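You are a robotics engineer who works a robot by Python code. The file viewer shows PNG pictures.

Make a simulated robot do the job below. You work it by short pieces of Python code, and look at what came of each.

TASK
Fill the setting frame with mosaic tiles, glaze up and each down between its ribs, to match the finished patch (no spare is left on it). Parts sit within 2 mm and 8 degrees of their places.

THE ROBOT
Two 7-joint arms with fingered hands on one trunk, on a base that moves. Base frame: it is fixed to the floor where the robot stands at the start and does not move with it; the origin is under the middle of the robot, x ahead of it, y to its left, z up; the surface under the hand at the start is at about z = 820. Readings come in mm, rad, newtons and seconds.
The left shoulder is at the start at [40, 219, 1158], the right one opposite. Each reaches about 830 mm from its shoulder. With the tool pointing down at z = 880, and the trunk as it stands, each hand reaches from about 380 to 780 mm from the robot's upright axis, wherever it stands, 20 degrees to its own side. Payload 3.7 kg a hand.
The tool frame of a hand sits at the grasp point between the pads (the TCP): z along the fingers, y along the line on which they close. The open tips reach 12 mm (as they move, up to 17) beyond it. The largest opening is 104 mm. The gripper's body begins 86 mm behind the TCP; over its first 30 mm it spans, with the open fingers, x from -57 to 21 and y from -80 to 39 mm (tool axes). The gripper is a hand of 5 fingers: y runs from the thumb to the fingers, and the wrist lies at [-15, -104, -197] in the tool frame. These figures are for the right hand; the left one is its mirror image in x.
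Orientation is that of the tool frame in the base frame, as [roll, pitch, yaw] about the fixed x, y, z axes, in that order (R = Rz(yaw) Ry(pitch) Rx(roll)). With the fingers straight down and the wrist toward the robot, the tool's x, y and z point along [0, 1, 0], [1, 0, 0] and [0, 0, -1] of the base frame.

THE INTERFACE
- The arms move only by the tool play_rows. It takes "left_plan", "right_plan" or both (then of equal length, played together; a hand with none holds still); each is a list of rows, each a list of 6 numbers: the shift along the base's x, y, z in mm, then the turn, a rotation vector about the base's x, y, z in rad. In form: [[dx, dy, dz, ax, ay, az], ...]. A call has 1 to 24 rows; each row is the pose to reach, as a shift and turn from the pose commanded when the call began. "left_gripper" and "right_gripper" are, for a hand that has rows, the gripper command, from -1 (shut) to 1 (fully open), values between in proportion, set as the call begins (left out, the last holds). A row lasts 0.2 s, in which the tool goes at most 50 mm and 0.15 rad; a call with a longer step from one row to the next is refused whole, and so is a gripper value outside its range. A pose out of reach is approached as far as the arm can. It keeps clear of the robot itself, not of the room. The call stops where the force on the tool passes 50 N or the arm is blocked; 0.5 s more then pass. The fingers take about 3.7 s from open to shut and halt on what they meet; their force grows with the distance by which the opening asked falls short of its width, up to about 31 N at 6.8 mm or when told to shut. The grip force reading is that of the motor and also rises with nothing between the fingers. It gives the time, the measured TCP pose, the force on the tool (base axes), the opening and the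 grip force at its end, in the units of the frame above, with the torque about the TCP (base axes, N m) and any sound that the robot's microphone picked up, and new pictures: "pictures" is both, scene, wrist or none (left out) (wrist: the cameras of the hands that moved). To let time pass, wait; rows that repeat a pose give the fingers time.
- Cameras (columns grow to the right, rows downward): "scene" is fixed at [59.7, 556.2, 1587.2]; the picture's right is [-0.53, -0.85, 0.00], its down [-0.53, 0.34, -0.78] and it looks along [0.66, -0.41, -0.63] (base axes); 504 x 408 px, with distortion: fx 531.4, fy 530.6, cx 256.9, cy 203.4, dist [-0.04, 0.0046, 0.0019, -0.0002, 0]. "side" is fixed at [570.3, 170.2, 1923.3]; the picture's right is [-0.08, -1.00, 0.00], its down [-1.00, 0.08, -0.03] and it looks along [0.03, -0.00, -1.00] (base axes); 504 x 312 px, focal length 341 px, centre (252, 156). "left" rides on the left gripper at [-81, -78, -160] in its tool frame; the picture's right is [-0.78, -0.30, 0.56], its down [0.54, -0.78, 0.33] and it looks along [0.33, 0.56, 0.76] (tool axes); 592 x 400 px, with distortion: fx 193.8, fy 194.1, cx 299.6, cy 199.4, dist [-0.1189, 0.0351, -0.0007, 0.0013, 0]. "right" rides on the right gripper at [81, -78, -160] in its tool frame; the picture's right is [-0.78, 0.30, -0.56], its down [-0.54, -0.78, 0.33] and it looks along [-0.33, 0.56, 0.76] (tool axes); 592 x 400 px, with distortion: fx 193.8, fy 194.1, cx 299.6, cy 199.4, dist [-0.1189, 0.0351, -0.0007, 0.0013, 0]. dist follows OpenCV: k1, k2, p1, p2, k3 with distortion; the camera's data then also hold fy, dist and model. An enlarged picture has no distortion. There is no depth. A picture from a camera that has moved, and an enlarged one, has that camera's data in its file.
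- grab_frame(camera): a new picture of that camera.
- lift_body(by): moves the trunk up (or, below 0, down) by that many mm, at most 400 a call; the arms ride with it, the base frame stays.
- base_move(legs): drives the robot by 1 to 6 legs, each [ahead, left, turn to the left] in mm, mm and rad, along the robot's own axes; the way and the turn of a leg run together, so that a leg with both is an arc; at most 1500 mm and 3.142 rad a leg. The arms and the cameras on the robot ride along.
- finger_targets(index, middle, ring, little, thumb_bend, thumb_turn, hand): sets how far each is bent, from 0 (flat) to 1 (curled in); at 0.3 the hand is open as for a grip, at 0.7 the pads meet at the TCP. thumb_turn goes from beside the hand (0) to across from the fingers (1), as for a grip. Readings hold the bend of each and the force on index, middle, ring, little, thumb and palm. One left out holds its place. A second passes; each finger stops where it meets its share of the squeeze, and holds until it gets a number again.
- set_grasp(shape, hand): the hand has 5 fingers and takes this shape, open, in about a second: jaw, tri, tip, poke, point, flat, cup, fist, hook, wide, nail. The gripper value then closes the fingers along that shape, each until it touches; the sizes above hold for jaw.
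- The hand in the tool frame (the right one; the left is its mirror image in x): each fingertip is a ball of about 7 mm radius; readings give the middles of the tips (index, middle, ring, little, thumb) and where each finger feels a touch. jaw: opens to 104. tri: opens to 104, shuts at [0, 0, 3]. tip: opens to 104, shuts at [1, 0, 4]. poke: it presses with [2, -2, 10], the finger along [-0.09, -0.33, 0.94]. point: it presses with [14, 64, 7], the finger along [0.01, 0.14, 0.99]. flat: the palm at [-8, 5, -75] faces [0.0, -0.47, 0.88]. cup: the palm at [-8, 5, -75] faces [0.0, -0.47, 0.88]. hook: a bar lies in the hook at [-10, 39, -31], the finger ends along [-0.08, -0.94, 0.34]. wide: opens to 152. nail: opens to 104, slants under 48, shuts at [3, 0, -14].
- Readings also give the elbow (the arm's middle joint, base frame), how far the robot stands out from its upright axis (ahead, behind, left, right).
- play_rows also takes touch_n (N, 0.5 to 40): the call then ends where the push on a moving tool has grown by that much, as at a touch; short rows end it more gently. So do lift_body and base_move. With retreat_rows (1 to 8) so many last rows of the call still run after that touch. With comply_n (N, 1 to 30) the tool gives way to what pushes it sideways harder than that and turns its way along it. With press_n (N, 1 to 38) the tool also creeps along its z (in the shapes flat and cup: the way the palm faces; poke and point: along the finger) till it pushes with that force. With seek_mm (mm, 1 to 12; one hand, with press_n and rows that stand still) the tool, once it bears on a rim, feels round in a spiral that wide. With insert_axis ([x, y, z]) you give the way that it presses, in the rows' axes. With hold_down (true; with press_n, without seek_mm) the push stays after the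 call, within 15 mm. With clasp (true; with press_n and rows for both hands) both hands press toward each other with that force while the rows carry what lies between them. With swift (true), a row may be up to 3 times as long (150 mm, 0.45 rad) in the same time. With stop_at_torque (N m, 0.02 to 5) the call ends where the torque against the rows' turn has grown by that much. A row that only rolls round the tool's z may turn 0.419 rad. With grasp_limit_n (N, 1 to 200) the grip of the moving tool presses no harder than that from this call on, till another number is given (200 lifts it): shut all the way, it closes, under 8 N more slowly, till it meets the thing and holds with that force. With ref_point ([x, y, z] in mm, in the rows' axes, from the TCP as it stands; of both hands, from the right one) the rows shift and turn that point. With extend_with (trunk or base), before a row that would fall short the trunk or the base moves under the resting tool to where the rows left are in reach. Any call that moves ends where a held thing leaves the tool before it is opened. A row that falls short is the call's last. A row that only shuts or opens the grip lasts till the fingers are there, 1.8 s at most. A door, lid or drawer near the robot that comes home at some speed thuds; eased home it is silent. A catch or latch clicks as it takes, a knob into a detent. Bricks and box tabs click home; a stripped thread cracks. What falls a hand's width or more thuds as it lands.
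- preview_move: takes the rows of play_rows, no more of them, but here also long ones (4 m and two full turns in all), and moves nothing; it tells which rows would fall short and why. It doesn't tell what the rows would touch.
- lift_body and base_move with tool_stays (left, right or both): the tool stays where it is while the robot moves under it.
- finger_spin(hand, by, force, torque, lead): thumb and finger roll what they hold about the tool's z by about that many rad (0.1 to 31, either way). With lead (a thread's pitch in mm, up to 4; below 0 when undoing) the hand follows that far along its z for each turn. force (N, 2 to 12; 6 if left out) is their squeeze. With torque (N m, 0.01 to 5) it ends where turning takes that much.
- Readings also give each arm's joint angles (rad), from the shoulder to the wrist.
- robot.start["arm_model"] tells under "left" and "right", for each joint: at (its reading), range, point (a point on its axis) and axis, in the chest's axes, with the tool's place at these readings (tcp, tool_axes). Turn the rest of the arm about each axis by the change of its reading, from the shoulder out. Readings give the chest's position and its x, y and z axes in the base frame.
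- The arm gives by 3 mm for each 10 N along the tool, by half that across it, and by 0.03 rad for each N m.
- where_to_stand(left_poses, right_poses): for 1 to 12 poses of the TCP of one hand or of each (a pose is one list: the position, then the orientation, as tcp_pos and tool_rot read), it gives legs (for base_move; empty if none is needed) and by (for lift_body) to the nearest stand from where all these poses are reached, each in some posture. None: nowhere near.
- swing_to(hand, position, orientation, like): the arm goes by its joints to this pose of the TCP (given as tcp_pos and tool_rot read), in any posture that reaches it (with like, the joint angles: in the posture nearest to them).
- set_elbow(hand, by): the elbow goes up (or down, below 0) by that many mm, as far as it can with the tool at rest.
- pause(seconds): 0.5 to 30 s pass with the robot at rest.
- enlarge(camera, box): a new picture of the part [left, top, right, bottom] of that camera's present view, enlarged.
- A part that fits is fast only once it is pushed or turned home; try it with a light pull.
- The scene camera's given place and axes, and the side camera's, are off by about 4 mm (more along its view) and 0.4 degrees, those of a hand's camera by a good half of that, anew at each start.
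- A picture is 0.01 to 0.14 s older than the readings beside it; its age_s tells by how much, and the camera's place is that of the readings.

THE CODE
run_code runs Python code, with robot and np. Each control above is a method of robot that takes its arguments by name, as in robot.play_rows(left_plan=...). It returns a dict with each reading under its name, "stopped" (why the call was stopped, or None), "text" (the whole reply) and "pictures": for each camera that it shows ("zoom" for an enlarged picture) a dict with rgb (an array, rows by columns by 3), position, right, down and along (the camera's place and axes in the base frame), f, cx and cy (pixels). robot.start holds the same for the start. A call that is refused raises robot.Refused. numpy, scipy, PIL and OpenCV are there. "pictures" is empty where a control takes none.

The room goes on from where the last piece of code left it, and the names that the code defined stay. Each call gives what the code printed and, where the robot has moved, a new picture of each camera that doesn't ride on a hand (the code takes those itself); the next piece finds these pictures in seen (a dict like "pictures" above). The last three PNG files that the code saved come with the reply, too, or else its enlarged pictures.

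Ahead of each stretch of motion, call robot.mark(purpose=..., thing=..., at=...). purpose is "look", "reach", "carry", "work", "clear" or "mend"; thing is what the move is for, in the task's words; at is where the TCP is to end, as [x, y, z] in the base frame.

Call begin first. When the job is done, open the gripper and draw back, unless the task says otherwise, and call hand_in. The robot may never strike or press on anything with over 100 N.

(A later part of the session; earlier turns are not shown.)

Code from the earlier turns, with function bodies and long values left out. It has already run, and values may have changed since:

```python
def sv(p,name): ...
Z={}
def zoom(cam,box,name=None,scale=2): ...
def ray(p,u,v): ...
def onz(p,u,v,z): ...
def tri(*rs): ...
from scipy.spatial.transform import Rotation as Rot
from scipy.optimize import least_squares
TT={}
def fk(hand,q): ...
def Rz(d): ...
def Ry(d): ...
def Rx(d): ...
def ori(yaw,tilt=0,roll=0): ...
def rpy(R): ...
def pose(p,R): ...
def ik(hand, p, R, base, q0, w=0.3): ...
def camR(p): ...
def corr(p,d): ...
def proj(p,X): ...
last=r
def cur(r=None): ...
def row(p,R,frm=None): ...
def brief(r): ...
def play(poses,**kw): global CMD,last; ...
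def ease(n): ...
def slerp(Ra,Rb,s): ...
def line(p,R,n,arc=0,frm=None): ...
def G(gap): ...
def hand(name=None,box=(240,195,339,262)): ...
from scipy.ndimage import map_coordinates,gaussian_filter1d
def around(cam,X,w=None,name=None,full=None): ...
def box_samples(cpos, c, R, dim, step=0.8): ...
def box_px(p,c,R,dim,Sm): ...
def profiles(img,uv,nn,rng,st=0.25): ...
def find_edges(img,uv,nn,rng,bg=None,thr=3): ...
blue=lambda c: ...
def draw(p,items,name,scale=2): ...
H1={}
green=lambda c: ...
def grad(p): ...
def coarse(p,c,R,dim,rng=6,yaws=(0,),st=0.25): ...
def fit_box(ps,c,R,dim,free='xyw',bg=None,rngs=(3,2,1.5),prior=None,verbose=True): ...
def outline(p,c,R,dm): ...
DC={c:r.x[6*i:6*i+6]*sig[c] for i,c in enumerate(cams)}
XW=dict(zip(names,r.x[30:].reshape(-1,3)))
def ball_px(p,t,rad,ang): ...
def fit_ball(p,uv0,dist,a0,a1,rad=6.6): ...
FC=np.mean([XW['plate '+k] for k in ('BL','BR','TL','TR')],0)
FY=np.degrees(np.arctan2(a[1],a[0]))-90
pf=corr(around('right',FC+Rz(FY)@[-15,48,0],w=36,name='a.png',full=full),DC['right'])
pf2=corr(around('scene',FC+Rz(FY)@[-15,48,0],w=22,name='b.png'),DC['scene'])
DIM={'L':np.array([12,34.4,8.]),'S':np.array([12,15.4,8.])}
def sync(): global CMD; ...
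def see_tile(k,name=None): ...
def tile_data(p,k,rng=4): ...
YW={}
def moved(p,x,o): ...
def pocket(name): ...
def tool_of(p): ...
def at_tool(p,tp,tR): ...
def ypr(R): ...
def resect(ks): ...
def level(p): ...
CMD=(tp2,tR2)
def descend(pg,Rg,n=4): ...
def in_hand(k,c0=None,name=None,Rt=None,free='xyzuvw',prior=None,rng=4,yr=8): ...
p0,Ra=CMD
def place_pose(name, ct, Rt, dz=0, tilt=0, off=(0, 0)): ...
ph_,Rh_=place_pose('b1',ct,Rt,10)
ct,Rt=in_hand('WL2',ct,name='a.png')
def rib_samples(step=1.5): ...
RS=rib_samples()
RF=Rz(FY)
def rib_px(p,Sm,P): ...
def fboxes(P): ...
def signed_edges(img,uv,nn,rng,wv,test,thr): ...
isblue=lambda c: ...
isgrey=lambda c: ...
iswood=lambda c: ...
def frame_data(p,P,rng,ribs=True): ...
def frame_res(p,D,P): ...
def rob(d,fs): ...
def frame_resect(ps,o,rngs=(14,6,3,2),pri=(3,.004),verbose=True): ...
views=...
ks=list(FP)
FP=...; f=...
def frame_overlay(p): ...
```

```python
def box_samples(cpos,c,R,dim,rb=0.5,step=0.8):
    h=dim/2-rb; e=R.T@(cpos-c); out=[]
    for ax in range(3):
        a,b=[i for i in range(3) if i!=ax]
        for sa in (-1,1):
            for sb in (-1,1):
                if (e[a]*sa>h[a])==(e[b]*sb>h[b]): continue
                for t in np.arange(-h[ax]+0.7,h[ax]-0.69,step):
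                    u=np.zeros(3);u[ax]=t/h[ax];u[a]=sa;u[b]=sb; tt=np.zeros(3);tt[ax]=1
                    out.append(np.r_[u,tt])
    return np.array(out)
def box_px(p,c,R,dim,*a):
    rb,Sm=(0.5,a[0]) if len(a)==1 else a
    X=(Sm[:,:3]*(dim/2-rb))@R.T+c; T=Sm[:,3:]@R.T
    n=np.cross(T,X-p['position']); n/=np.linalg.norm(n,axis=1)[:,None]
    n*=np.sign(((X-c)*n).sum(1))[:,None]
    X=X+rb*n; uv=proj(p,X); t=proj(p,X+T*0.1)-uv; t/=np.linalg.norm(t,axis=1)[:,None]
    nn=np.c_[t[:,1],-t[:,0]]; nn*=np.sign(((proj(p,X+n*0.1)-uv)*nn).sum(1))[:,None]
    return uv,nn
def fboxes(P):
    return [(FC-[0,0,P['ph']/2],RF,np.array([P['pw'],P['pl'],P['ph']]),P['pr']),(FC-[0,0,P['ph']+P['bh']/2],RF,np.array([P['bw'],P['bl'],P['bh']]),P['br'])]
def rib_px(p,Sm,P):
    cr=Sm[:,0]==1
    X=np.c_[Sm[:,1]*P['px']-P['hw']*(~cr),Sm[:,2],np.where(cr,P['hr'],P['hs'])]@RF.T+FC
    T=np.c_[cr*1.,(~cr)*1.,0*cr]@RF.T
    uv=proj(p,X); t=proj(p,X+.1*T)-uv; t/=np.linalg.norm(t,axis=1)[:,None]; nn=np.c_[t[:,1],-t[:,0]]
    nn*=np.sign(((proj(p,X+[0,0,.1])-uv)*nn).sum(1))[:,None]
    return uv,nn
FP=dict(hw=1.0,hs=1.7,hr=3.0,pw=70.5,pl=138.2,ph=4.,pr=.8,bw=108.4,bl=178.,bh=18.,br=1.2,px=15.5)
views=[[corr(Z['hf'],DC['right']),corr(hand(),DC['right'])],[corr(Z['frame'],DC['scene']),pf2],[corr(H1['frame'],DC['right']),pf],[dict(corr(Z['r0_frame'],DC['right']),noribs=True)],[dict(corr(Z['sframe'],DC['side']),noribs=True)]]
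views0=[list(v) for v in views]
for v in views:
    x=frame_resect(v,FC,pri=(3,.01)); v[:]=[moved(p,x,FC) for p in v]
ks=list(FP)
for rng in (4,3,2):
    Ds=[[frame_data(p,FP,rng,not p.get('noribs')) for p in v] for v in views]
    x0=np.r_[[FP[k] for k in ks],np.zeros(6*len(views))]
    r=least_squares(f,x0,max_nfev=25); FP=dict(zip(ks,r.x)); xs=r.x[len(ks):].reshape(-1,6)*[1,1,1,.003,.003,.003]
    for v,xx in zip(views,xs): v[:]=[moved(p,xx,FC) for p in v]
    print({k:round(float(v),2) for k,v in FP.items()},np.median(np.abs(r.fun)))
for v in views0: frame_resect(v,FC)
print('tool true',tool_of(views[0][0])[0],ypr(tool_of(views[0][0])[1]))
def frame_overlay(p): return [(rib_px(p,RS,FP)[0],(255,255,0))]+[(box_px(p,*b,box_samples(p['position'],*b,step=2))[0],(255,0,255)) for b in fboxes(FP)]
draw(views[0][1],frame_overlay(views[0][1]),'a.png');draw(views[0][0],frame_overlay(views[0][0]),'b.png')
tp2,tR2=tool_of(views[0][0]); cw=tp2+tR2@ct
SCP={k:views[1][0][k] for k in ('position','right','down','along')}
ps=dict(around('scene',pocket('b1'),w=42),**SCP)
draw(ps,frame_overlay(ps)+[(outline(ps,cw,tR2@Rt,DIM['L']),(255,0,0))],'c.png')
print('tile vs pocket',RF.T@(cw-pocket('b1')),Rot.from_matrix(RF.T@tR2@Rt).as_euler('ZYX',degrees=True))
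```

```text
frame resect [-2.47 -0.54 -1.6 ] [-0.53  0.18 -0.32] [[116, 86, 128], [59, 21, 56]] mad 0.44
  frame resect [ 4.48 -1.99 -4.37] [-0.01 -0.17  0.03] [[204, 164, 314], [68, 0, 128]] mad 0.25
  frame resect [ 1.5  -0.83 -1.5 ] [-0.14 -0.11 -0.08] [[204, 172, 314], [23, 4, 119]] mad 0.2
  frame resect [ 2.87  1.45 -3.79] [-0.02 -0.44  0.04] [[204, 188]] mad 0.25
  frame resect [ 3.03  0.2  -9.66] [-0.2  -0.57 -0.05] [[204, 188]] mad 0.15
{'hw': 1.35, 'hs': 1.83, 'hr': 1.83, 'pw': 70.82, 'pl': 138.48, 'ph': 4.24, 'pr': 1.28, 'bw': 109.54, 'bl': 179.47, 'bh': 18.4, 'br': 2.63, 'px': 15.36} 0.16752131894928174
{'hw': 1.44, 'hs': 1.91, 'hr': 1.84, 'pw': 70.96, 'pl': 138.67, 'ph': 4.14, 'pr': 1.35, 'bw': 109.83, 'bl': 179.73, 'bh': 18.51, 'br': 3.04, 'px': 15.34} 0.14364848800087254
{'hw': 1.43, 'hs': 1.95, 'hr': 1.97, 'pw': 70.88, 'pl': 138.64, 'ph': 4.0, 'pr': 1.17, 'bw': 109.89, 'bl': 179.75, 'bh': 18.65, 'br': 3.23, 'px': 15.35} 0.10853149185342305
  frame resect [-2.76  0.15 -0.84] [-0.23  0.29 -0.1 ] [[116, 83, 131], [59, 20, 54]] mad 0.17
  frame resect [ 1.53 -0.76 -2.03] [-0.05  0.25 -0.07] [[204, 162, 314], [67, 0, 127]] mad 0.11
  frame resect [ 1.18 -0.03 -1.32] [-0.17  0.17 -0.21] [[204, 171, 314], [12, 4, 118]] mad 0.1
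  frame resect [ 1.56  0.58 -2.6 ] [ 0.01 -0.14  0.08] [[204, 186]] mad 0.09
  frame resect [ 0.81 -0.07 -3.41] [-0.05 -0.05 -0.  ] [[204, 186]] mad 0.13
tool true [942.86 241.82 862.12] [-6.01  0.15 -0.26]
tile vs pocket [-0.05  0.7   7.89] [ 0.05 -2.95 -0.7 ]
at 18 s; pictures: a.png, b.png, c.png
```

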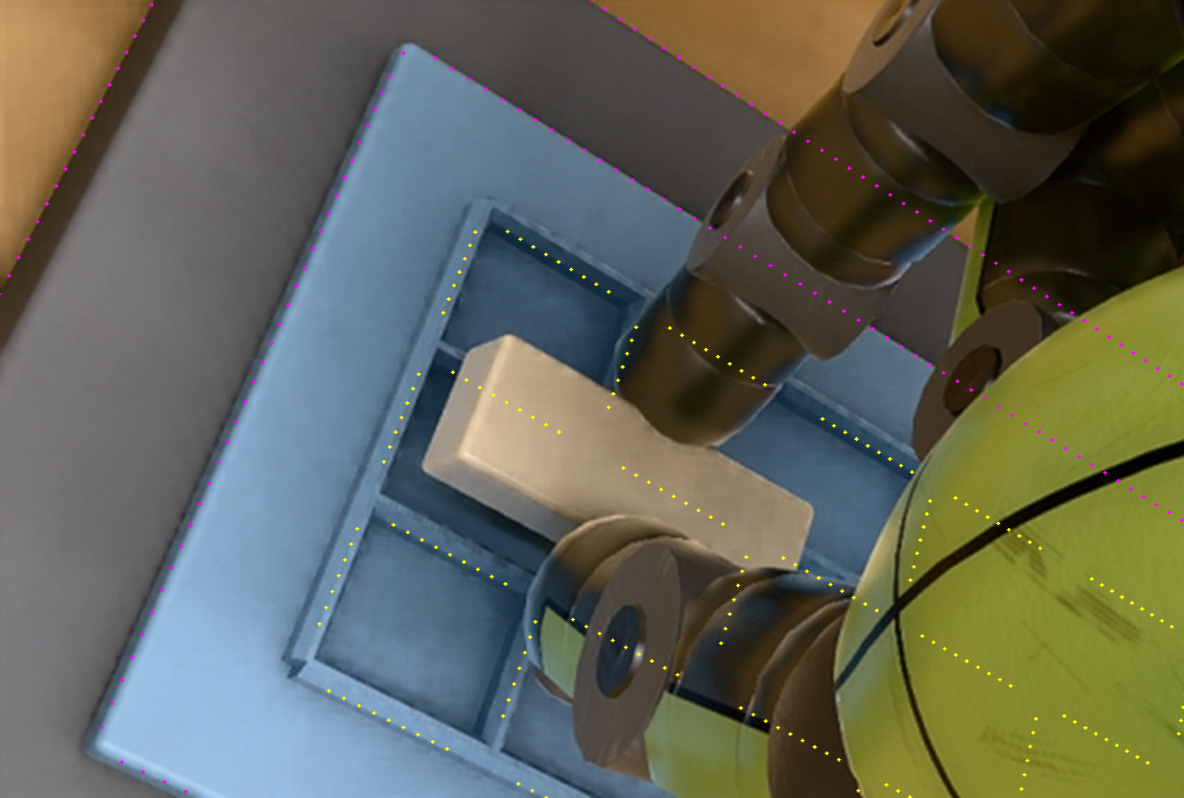

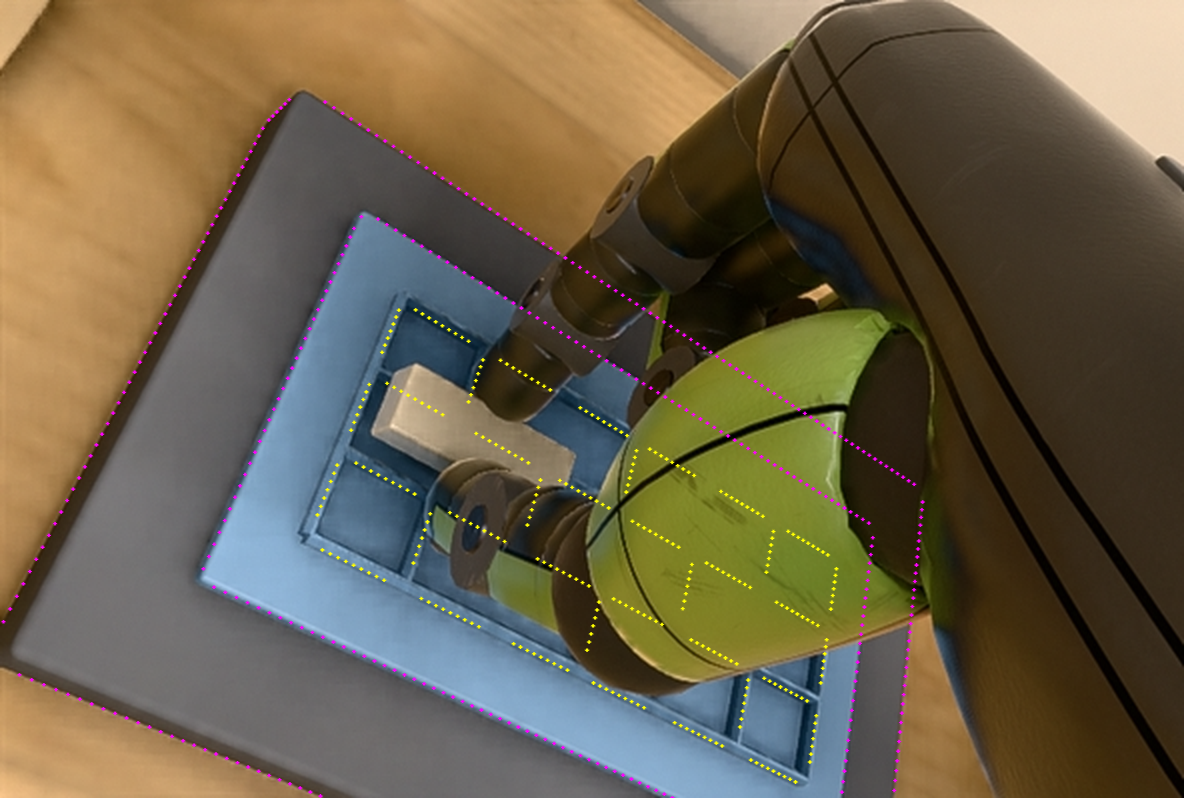

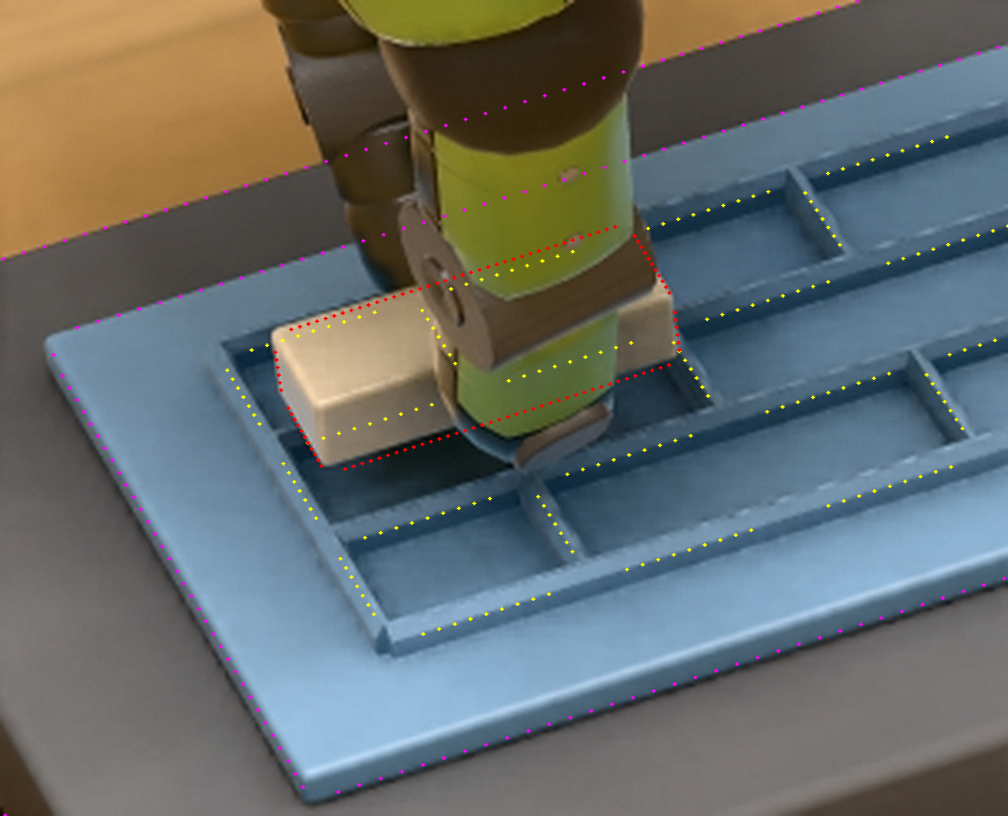

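```python
_fd=frame_data
def frame_data(p,P,rng,ribs=True):
    D=_fd(p,P,rng,ribs); bi,Sm,e,nn=D[0]; k=(Sm[:,2]>0)|(rng>5); D[0]=(0,Sm[k],e[k],nn[k]); return D
FP.update(hr=3.0,hw=1.1,hs=1.7,pr=1.0,br=2.)
ks=[k for k in FP if k not in ('hr','pr')]
def f(x):
    P=dict(FP,**dict(zip(ks,x))); xs=x[len(ks):].reshape(-1,6)*[1,1,1,.003,.003,.003]
    return np.r_[rob(np.concatenate([frame_res(moved(p,xx,FC),D,P) for v,DD,xx in zip(views,Ds,xs) for p,D in zip(v,DD)]),max(.4,rng/5)),(x-x0)*.5]
for rng in (4,3,2,2):
    Ds=[[frame_data(p,FP,rng,not p.get('noribs')) for p in v] for v in views]
    x0=np.r_[[FP[k] for k in ks],np.zeros(6*len(views))]
    r=least_squares(f,x0,max_nfev=25); FP.update(zip(ks,r.x)); xs=r.x[len(ks):].reshape(-1,6)*[1,1,1,.003,.003,.003]
    for v,xx in zip(views,xs): v[:]=[moved(p,xx,FC) for p in v]
    print({k:round(float(v),2) for k,v in FP.items()},np.median(np.abs(r.fun)))
for v in views0: frame_resect(v,FC)
tp2,tR2=tool_of(views[0][0]); cw=tp2+tR2@ct; print('tool true',tp2,ypr(tR2))
SCP={k:views[1][0][k] for k in ('position','right','down','along')}
SDP={k:views[4][0][k] for k in ('position','right','down','along')}
def pocket(name):
    rw={'a':1,'b':0,'c':-1}[name[0]]*FP['px']; i=int(name[1])-1
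    y=[38,0,-38][i] if name[0]=='b' else [47.5,19,-19,-47.5][i]
    return FC+RF@[rw,y,4.0]
def finger_mask(p,tp,tR,yt=-14.,yi=11.5,index=True):
    sp=[((-0.5,yt-0.42*h,4.8-h),8.8 if h<9 else 12.) for h in np.arange(0,60,2.)]
    if index: sp+=[((-0.3,yi,5.8),7.3)]
    C_=np.array([tp+tR@np.array(c) for c,r_ in sp]); uv=proj(p,C_); rad=np.array([r_ for c,r_ in sp])*p['f']/((C_-p['position'])@p['along'])
    return lambda e:(np.linalg.norm(e[:,None]-uv[None],axis=2)<rad).any(1)
ph=dict(views[0][1]); ph['mask']=finger_mask(ph,tp2,tR2)
ps=dict(around('scene',pocket('b1'),w=42),**SCP); ps['mask']=finger_mask(ps,tp2,tR2)
print('hand only',RF.T@(cw-pocket('b1')))
c,R_,dm,data=fit_box([ph,ps],cw,tR2@Rt,DIM['L'],'xyzuvwWL',rngs=(4,3,2,1.5))
print('tile vs pocket',RF.T@(c-pocket('b1')),Rot.from_matrix(RF.T@R_).as_euler('ZYX',degrees=True),'in tool',tR2.T@(c-tp2))
draw(ph,frame_overlay(ph)+[(data[0][2],(255,0,0))],'a.png');draw(ps,frame_overlay(ps)+[(data[1][2],(255,0,0))],'b.png')
```

```text
{'hw': 1.08, 'hs': 2.06, 'hr': 3.0, 'pw': 71.96, 'pl': 139.72, 'ph': 3.97, 'pr': 1.0, 'bw': 109.7, 'bl': 179.54, 'bh': 17.82, 'br': 1.95, 'px': 15.43} 0.12446663224069057
{'hw': 1.12, 'hs': 2.07, 'hr': 3.0, 'pw': 72.02, 'pl': 139.85, 'ph': 3.93, 'pr': 1.0, 'bw': 109.92, 'bl': 179.78, 'bh': 17.92, 'br': 2.12, 'px': 15.45} 0.11316861401266007
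{'hw': 1.15, 'hs': 2.06, 'hr': 3.0, 'pw': 72.05, 'pl': 139.96, 'ph': 3.89, 'pr': 1.0, 'bw': 110.18, 'bl': 180.1, 'bh': 18.08, 'br': 2.39, 'px': 15.47} 0.10125568559957983
{'hw': 1.17, 'hs': 2.04, 'hr': 3.0, 'pw': 72.06, 'pl': 140.06, 'ph': 3.85, 'pr': 1.0, 'bw': 110.39, 'bl': 180.37, 'bh': 18.21, 'br': 2.6, 'px': 15.49} 0.09534651889089707
  frame resect [-3.09  0.68  0.78] [-0.    0.39 -0.03] [[38, 85, 120], [23, 20, 56]] mad 0.11
  frame resect [-0.26 -0.37 -0.22] [-0.02 -0.07 -0.01] [[104, 162, 314], [10, 0, 128]] mad 0.09
  frame resect [-0.13  0.15 -0.29] [-0.06  0.06  0.01] [[104, 171, 314], [12, 4, 119]] mad 0.1
  frame resect [-0.79 -0.55  0.23] [-0.09 -0.18  0.01] [[104, 186]] mad 0.03
  frame resect [-1.19 -0.26  3.38] [-0.02  0.1   0.02] [[139, 186]] mad 0.21
tool true [942.51 242.24 863.94] [-5.93  0.27 -0.01]
hand only [-0.45  1.15  9.71]
  fit c [941.61 241.33 852.32] ypr [-4.13 -0.29 -0.01] dim [11.97 34.63  8.  ] n [91, 83] mad 0.13
tile vs pocket [0.01 0.51 8.73] [ 0.26 -0.29 -0.01] in tool [-1.   -0.75 11.63]
at 18 s; pictures: a.png, b.png
```

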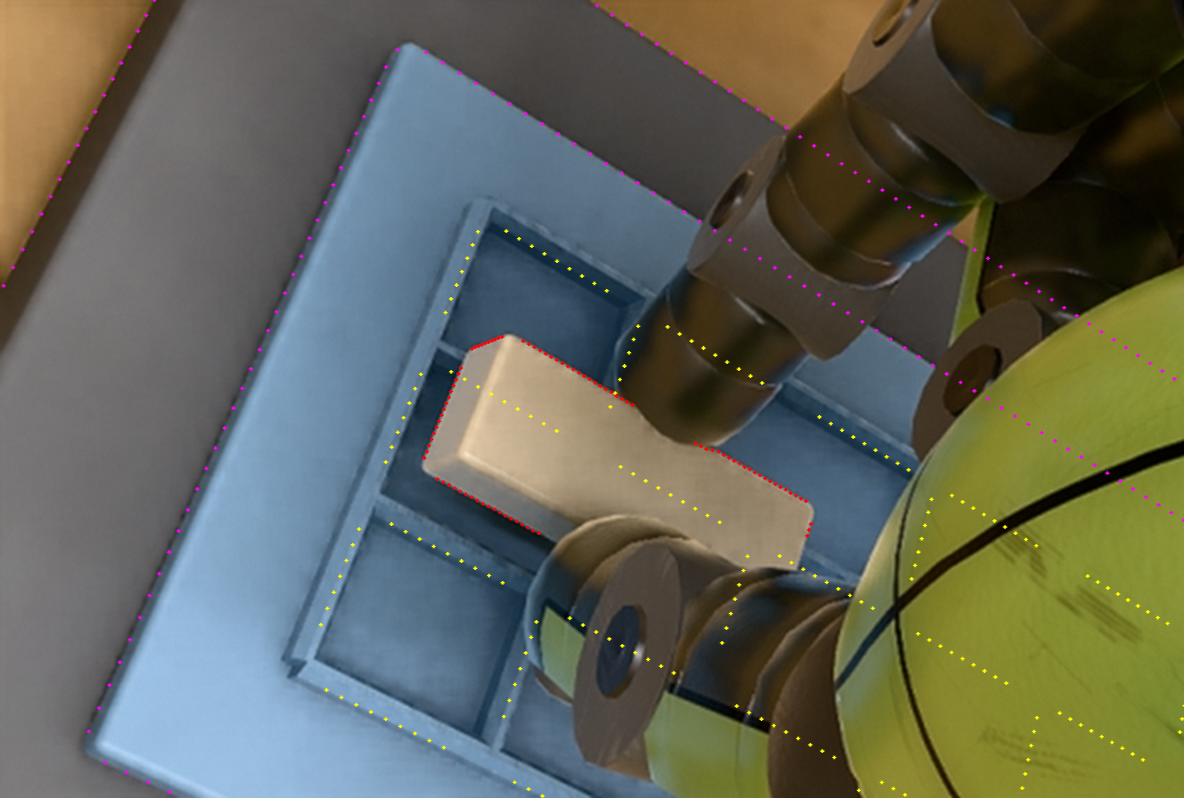

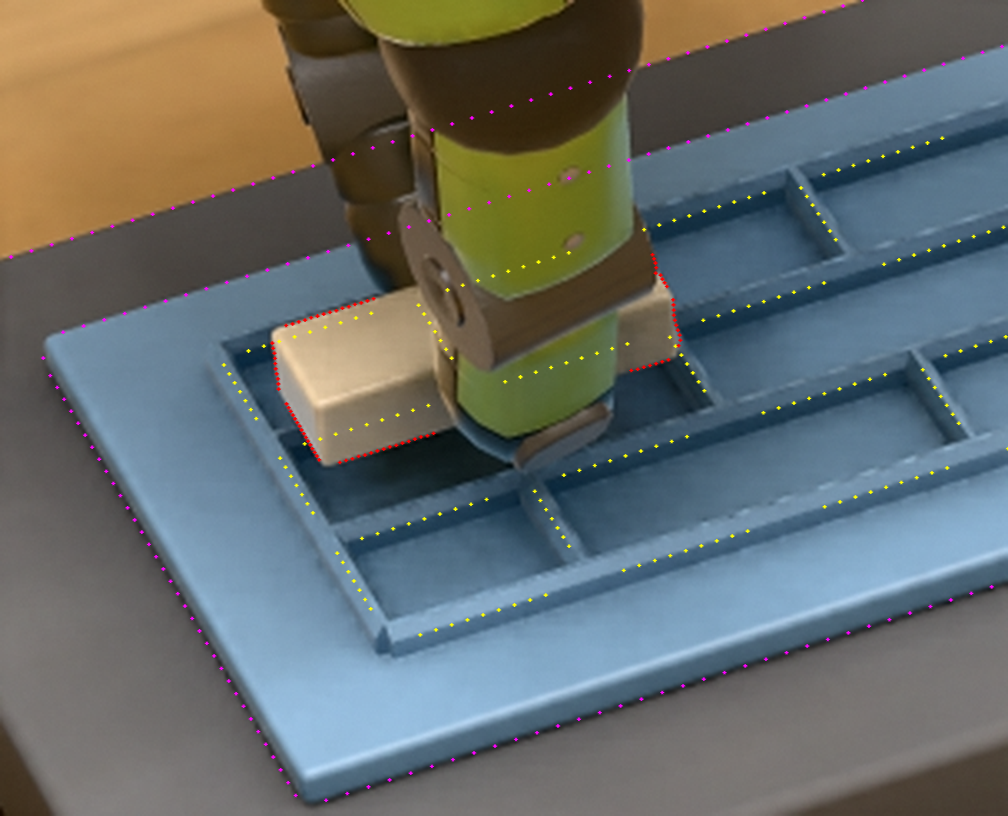

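```python
DIM={'L':np.array([12,34.5,8.]),'S':np.array([12,15.5,8.])}
THIN={k:np.array([v[0]-.1,v[1]-.1,1.001]) for k,v in DIM.items()}
ct=tR2.T@(c-tp2); Rt=tR2.T@R_
def locate():
    v=[corr(zoom('right',[200,150,400,290]),DC['right']),corr(hand(),DC['right'])]
    o=tool_of(v[0])[0]; x=frame_resect(v,o); v=[moved(p,x,o) for p in v]
    return tool_of(v[0])+(v[1],)
def measure(k,name,held=True,c0=None,R0=None,free='xyzuvw',prior=None,gap=9):
    global ct,Rt,CMD
    tp,tR,ph=locate(); dm=(THIN if k[0]=='D' else DIM)[k[1]]; up=np.array([0,0,(8-dm[2])/2])
    ps=dict(around('scene',pocket(name),w=42),**SCP)
    for p in (ph,ps): p['mask']=finger_mask(p,tp,tR,-9.5-gap/2,7+gap/2)
    c,R_=(tp+tR@ct,tR@Rt) if held else (pocket(name),RF)
    if c0 is not None: c,R_=c0,R0
    c,R_=coarse(ph,c+R_@up,R_,dm,1.5,yaws=(-2,-1,0,1,2))
    c,R_,dm,data=fit_box([ph,ps],c,R_,dm,free,rngs=(5,3,2,1.5),prior=prior or dict(z=2,u=2,v=2),verbose=False)
    draw(ph,frame_overlay(ph)[:1]+[(outline(ph,c,R_,dm),(255,0,0))],'a.png');draw(ps,[(outline(ps,c,R_,dm),(255,0,0))],'b.png')
    c=c-R_@up
    print('  tool',tp,ypr(tR),'| tile vs pocket',RF.T@(c-pocket(name)),'ypr',Rot.from_matrix(RF.T@R_).as_euler('ZYX',degrees=True),'in tool',tR.T@(c-tp),[len(d[2]) for d in data])
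    if held: ct=tR.T@(c-tp); Rt=tR.T@R_
    CMD=(tp,tR)
    return c,R_
CMD=(tp2,tR2)
pp=pocket('b1')+[0,0,1.6]-tR2@ct
r=play(descend(pp,tR2,4))
measure('WL2','b1');
```

```text
t 18.9 stop None tcp [943.2 239.3 857.6] yaw/tilt/roll [-5.72 -0.32  0.11] cmd-err [ 0.74 -2.43  0.78] F [0.2, 0.1, 3.9] gap 8.7 grip 3.1 ff [6.0, 0.0, 0.1, 0.1, 2.3, 0.1] tips [1.2, 10.0, 3.9] [-0.1, -14.0, 2.6]
  > right_touch: [[3.1, 9.4, 8.6], -, -, -, [-0.1, -7.3, 5.2]]
  > right joints allow a turn about the tool's z of: [0.873, -0.698]
  frame resect [-3.68  2.12  1.5 ] [0.02 0.09 0.04] [[37, 87, 102], [22, 17, 48]] mad 0.12
  tool [941.38 240.54 857.62] [-6.04 -0.18  0.1 ] | tile vs pocket [-1.01 -1.17  2.66] ypr [ 0.33 -2.55  0.56] in tool [-0.92 -0.86 11.37] [94, 84]
at 19 s; pictures: scene, side, a.png, b.png
```

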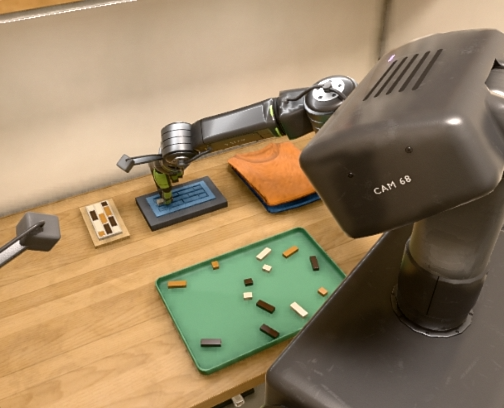

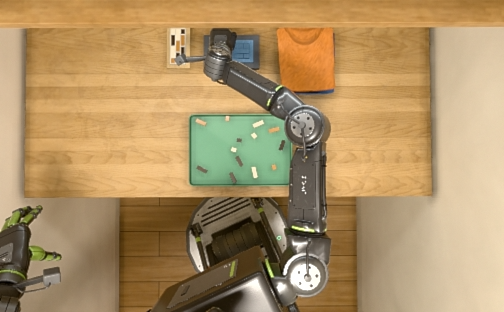

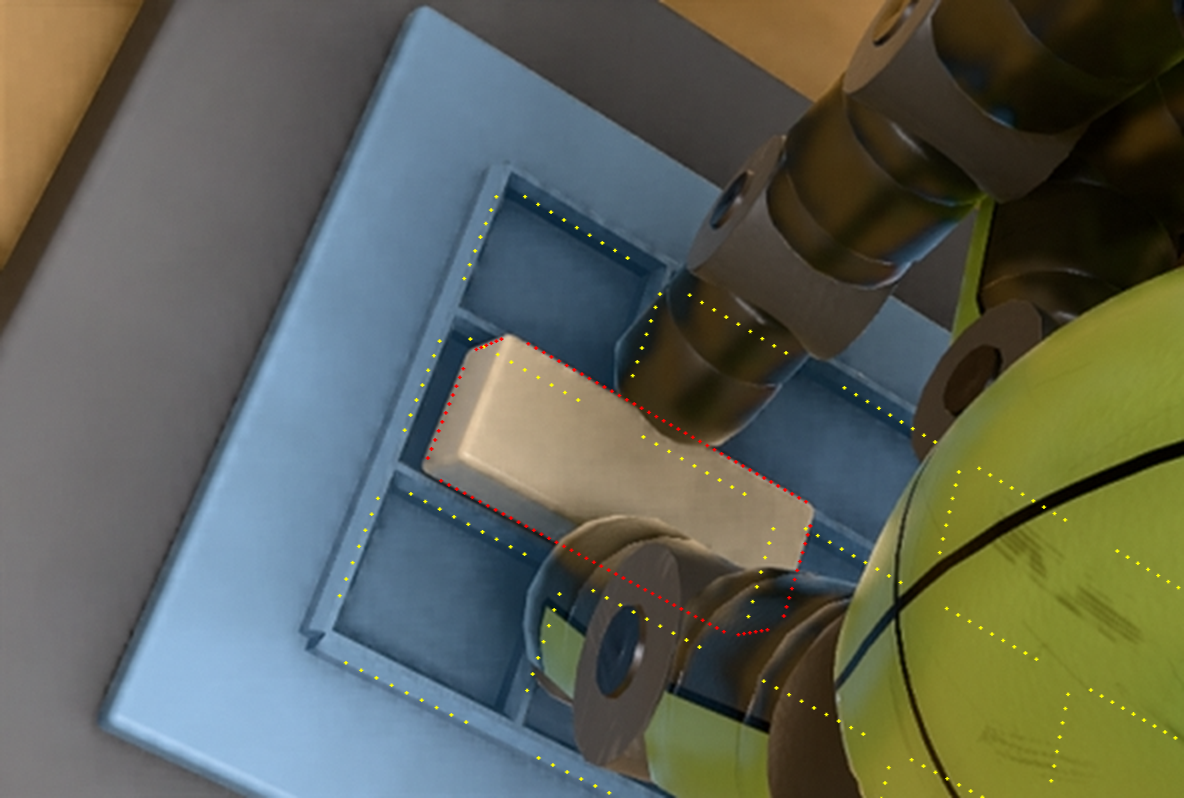

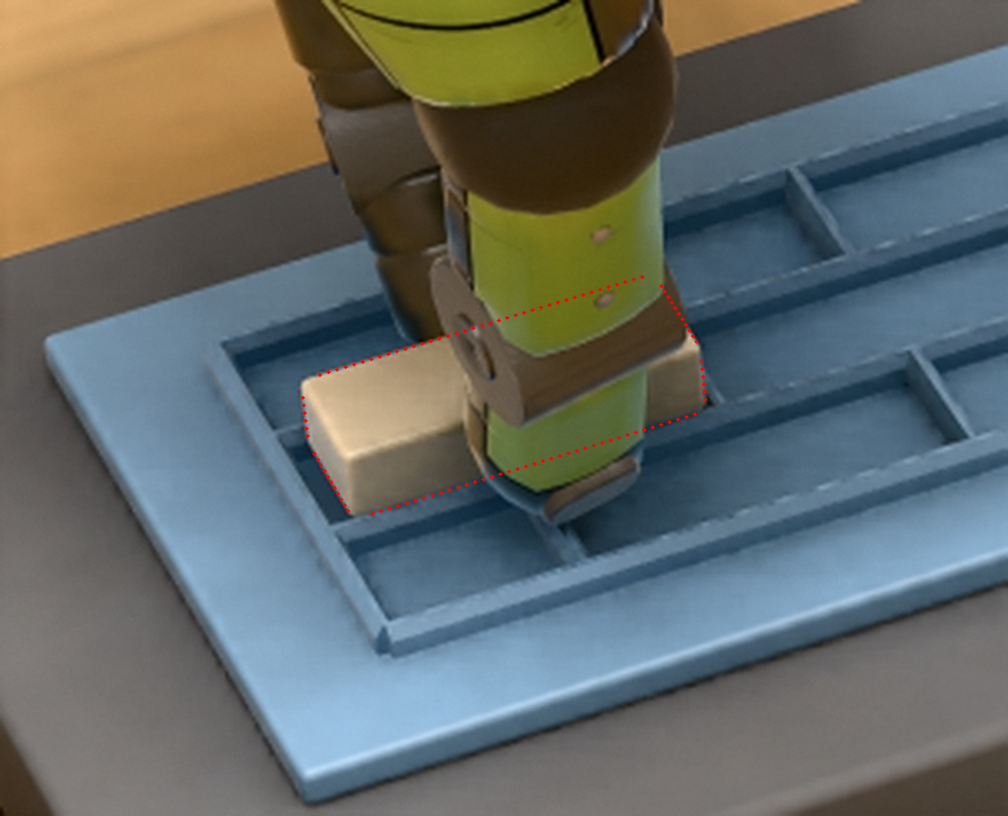

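```python
print(last['right_joint angles'])
p0,Ra=CMD
r=play([(p0+RF@[1.0,1.15,0.7],Ra)])
print(last['right_joint angles'])
measure('WL2','b1');
```

```text
[1.604, 0.531, -2.011, 1.105, -2.026, 0.932, -1.815]
t 19.3 stop None tcp [942.5 240.3 856.3] yaw/tilt/roll [-5.72 -0.38 -0.  ] cmd-err [ 0.04 -1.31 -2.02] F [-0.7, -0.6, 3.5] gap 8.8 grip 3.3 ff [5.2, 0.0, 0.1, 0.1, 2.6, 0.1] tips [1.2, 10.0, 3.9] [-0.1, -14.0, 2.6]
  > right_touch: [[0.9, 7.8, 8.8], -, -, -, [-0.5, -8.1, 3.9]]
  > right joints allow a turn about the tool's z of: [0.873, -0.698]
[1.602, 0.525, -2.009, 1.096, -2.023, 0.93, -1.822]
  frame resect [-2.37 -0.21  0.92] [ 0.03  0.11 -0.07] [[34, 85, 105], [22, 17, 47]] mad 0.12
  tool [941.73 240.71 857.49] [-6.   -0.24  0.08] | tile vs pocket [-0.83 -0.74  2.7 ] ypr [ 0.33 -3.96 -0.18] in tool [-0.69 -1.05 11.19] [95, 82]
at 19 s; pictures: scene, side, a.png, b.png
```

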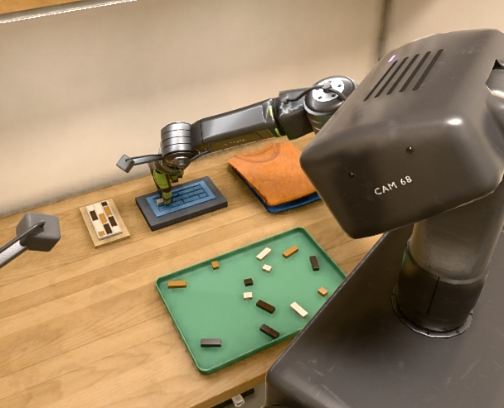

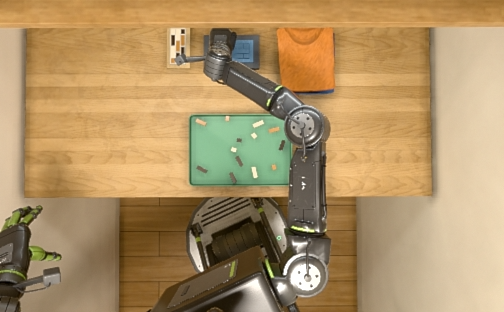

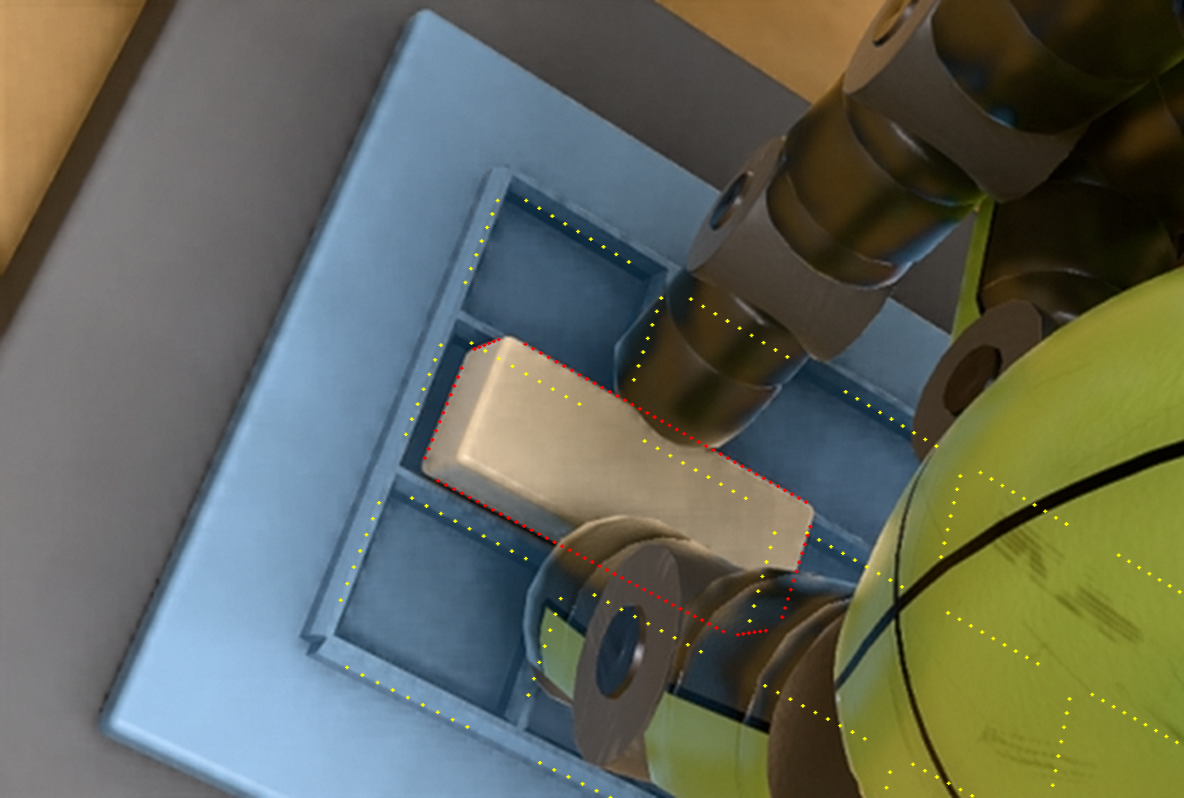

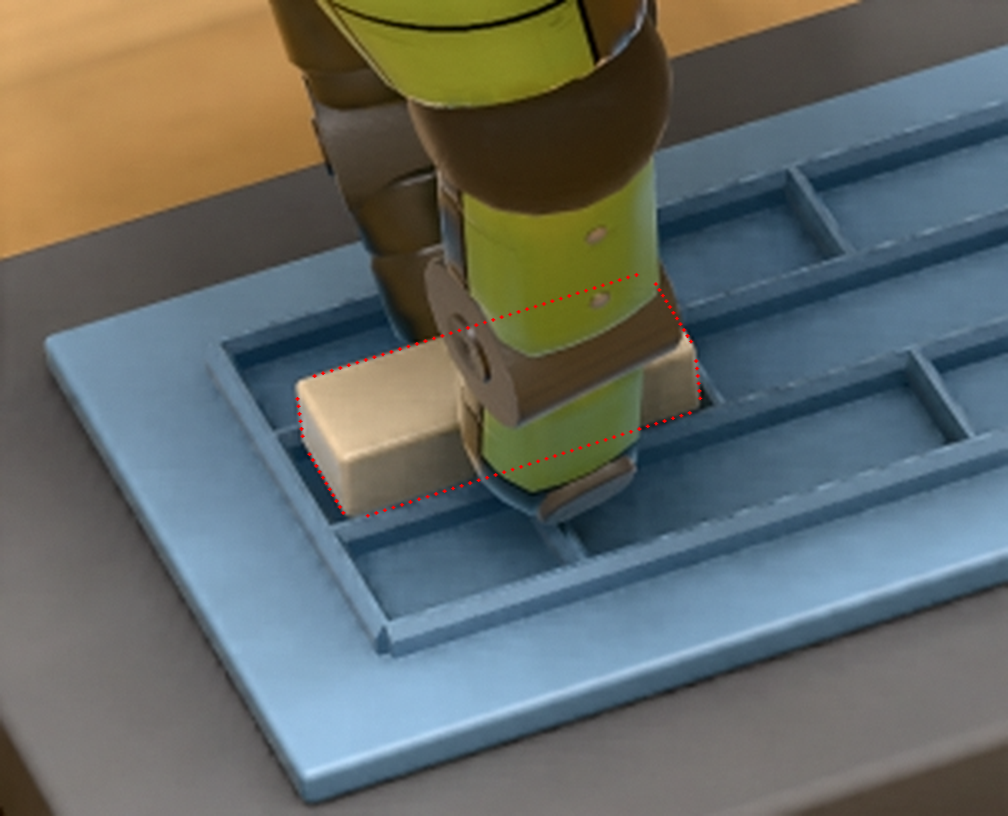

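```python
def check(k,name,png='b.png',hand_too=False):
    dm=(THIN if k[0]=='D' else DIM)[k[1]]; up=np.array([0,0,(8-dm[2])/2])
    ps=dict(around('scene',pocket(name),w=42),**SCP)
    c,R_=coarse(ps,pocket(name)+up,RF,dm,3,yaws=(-2,0,2))
    c,R_,dm,data=fit_box([ps],c,R_,dm,'xyw',verbose=False)
    c2,R2,_,_=fit_box([ps],c,R_,dm,'xywuv',verbose=False)
    print('  seated?',name,RF.T@(c-up-pocket(name)),'ypr',Rot.from_matrix(RF.T@R_).as_euler('ZYX',degrees=True)[0].round(1),Rot.from_matrix(RF.T@R2).as_euler('ZYX',degrees=True))
    if png: draw(ps,[(outline(ps,pocket(name)+up,RF,dm),(255,0,0))],png)
p0,Ra=CMD
robot.mark(purpose='clear',thing='white long mosaic tile',at=[float(x) for x in p0+[0,0,22]])
r=play([(p0+[0,0,z],Ra) for z in (0,3,11,22)],right_gripper=G(21))
check('WL2','b1'); hand('a.png');
```

```text
t 21.2 stop None tcp [944.2 240.6 878.3] yaw/tilt/roll [-5.83  0.03  0.17] cmd-err [ 2.47 -0.11 -1.19] F [0.9, -0.7, -0.2] gap 23.1 grip 0.0 ff [0.0, 0.1, 0.0, 0.0, 0.0, 0.0] tips [-0.4, 17.3, 4.1] [-0.2, -17.3, 3.0]
  > right joints allow a turn about the tool's z of: [0.873, -0.698]
  seated? b1 [-0.63 -0.16  0.  ] ypr -0.2 [-0.18 -2.66 -0.21]
at 21 s; pictures: scene, side, b.png, a.png
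```

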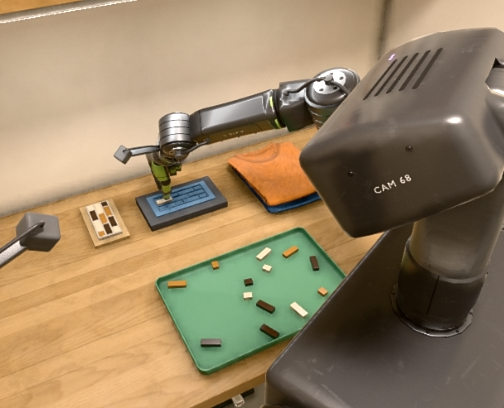

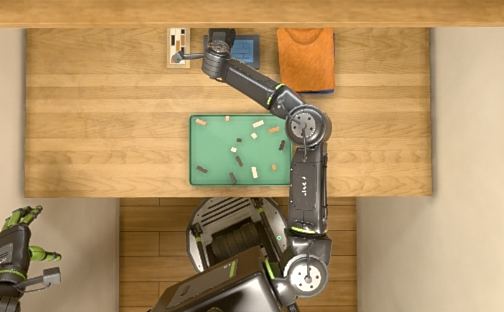

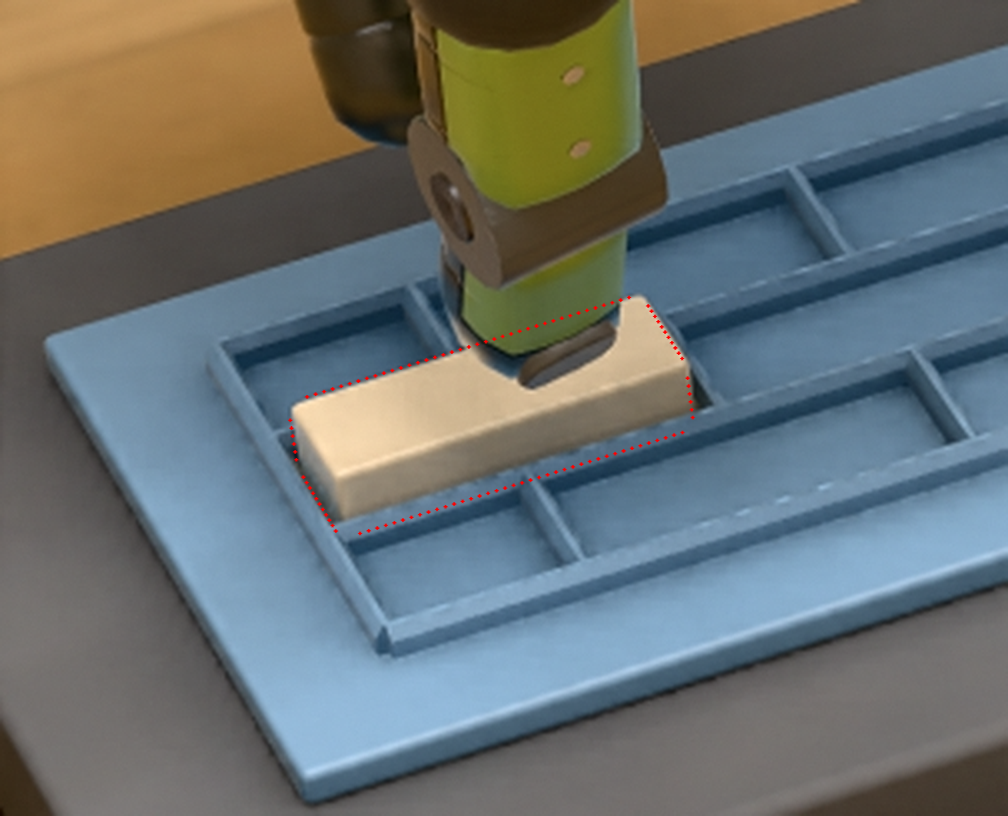

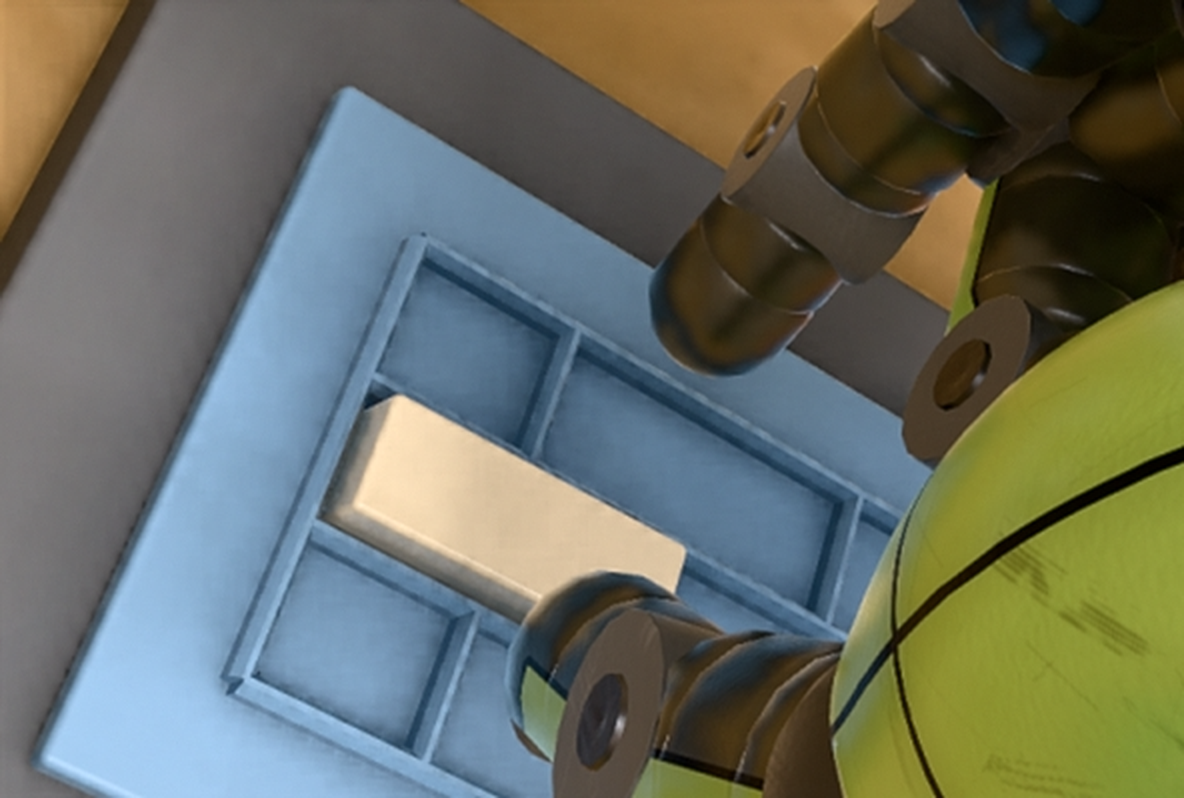

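```python
def seated(k,name,tp,tR,ph):
    dm=THIN[k[1]]; up=np.array([0,0,3.5]); ps=dict(around('scene',pocket(name),w=42),**SCP)
    for p in (ph,ps): p['mask']=finger_mask(p,tp,tR,-19,18)
    c,R_=coarse(ph,pocket(name)+up,RF,dm,1.2,yaws=(-2,0,2))
    c,R_,dm,data=fit_box([ph,ps],c,R_,dm,'xyzuvw',prior=dict(z=2,u=3,v=3),verbose=False)
    print('  seated?',name,RF.T@(c-R_@up-pocket(name)),'ypr',Rot.from_matrix(RF.T@R_).as_euler('ZYX',degrees=True))
    draw(ps,[(outline(ps,pocket(name)+up,RF,dm),(255,0,0))],'c.png')
tp,tR,ph=locate(); print(tp,ypr(tR),tp-[943.54,242.8,879.5]); seated('WL2','b1',tp,tR,ph)
CMD=(tp,tR)
PIN=np.array([-0.9,-0.4,13.2]); GT=-3.0
def grasp_pose(k):
    Rg=ori(YW.get(k,TT[k][1])-1.0,GT); return XW[k]-[0,0,4]-Rg@PIN,Rg
def reach(k,thing,n=11,gap=21,arc=12,dz=15):
    pg,Rg=grasp_pose(k)
    robot.mark(purpose='reach',thing=thing,at=[float(x) for x in pg])
    return play(line(pg+[0,0,dz],Rg,n,arc=arc),right_gripper=G(gap))
reach('OL2','orange long mosaic tile')
sv(robot.grab_frame(camera='right')['pictures']['right'],'b.png')
ct,Rt=in_hand('OL2',PIN+[0,0,15],name='a.png',Rt=ori(0,GT).T,free='xyzw')
```

```text
frame resect [-3.47  0.83 -1.09] [-0.04 -0.16  0.05] [[38, 87, 147], [28, 24, 96]] mad 0.19
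[942.26 241.96 877.29] [-5.89 -0.04  0.15] [-1.28 -0.84 -2.21]
  seated? b1 [-0.38 -0.16  0.27] ypr [ 0.62  1.27 -0.49]
t 24.6 stop None tcp [678.4  86.5 854.6] yaw/tilt/roll [ 9.29 -3.01  0.  ] cmd-err [ 1.4  -1.15  0.4 ] F [0.2, -0.1, -0.6] gap 22.7 grip 0.0 ff [0.1, 0.1, 0.0, 0.0, 0.0, 0.0] tips [-0.4, 17.3, 4.1] [-0.2, -17.3, 3.0]
  > right joints allow a turn about the tool's z of: [5.411, -0.698]
  fit c [ -1.42  -1.89 -29.27] ypr [0.17 3.   0.01] dim [12.  34.5  8. ] n [127] mad 0.11
  tile in tool [-1.89 -1.42 29.27]
at 25 s; pictures: scene, side, c.png, b.png, a.png
```

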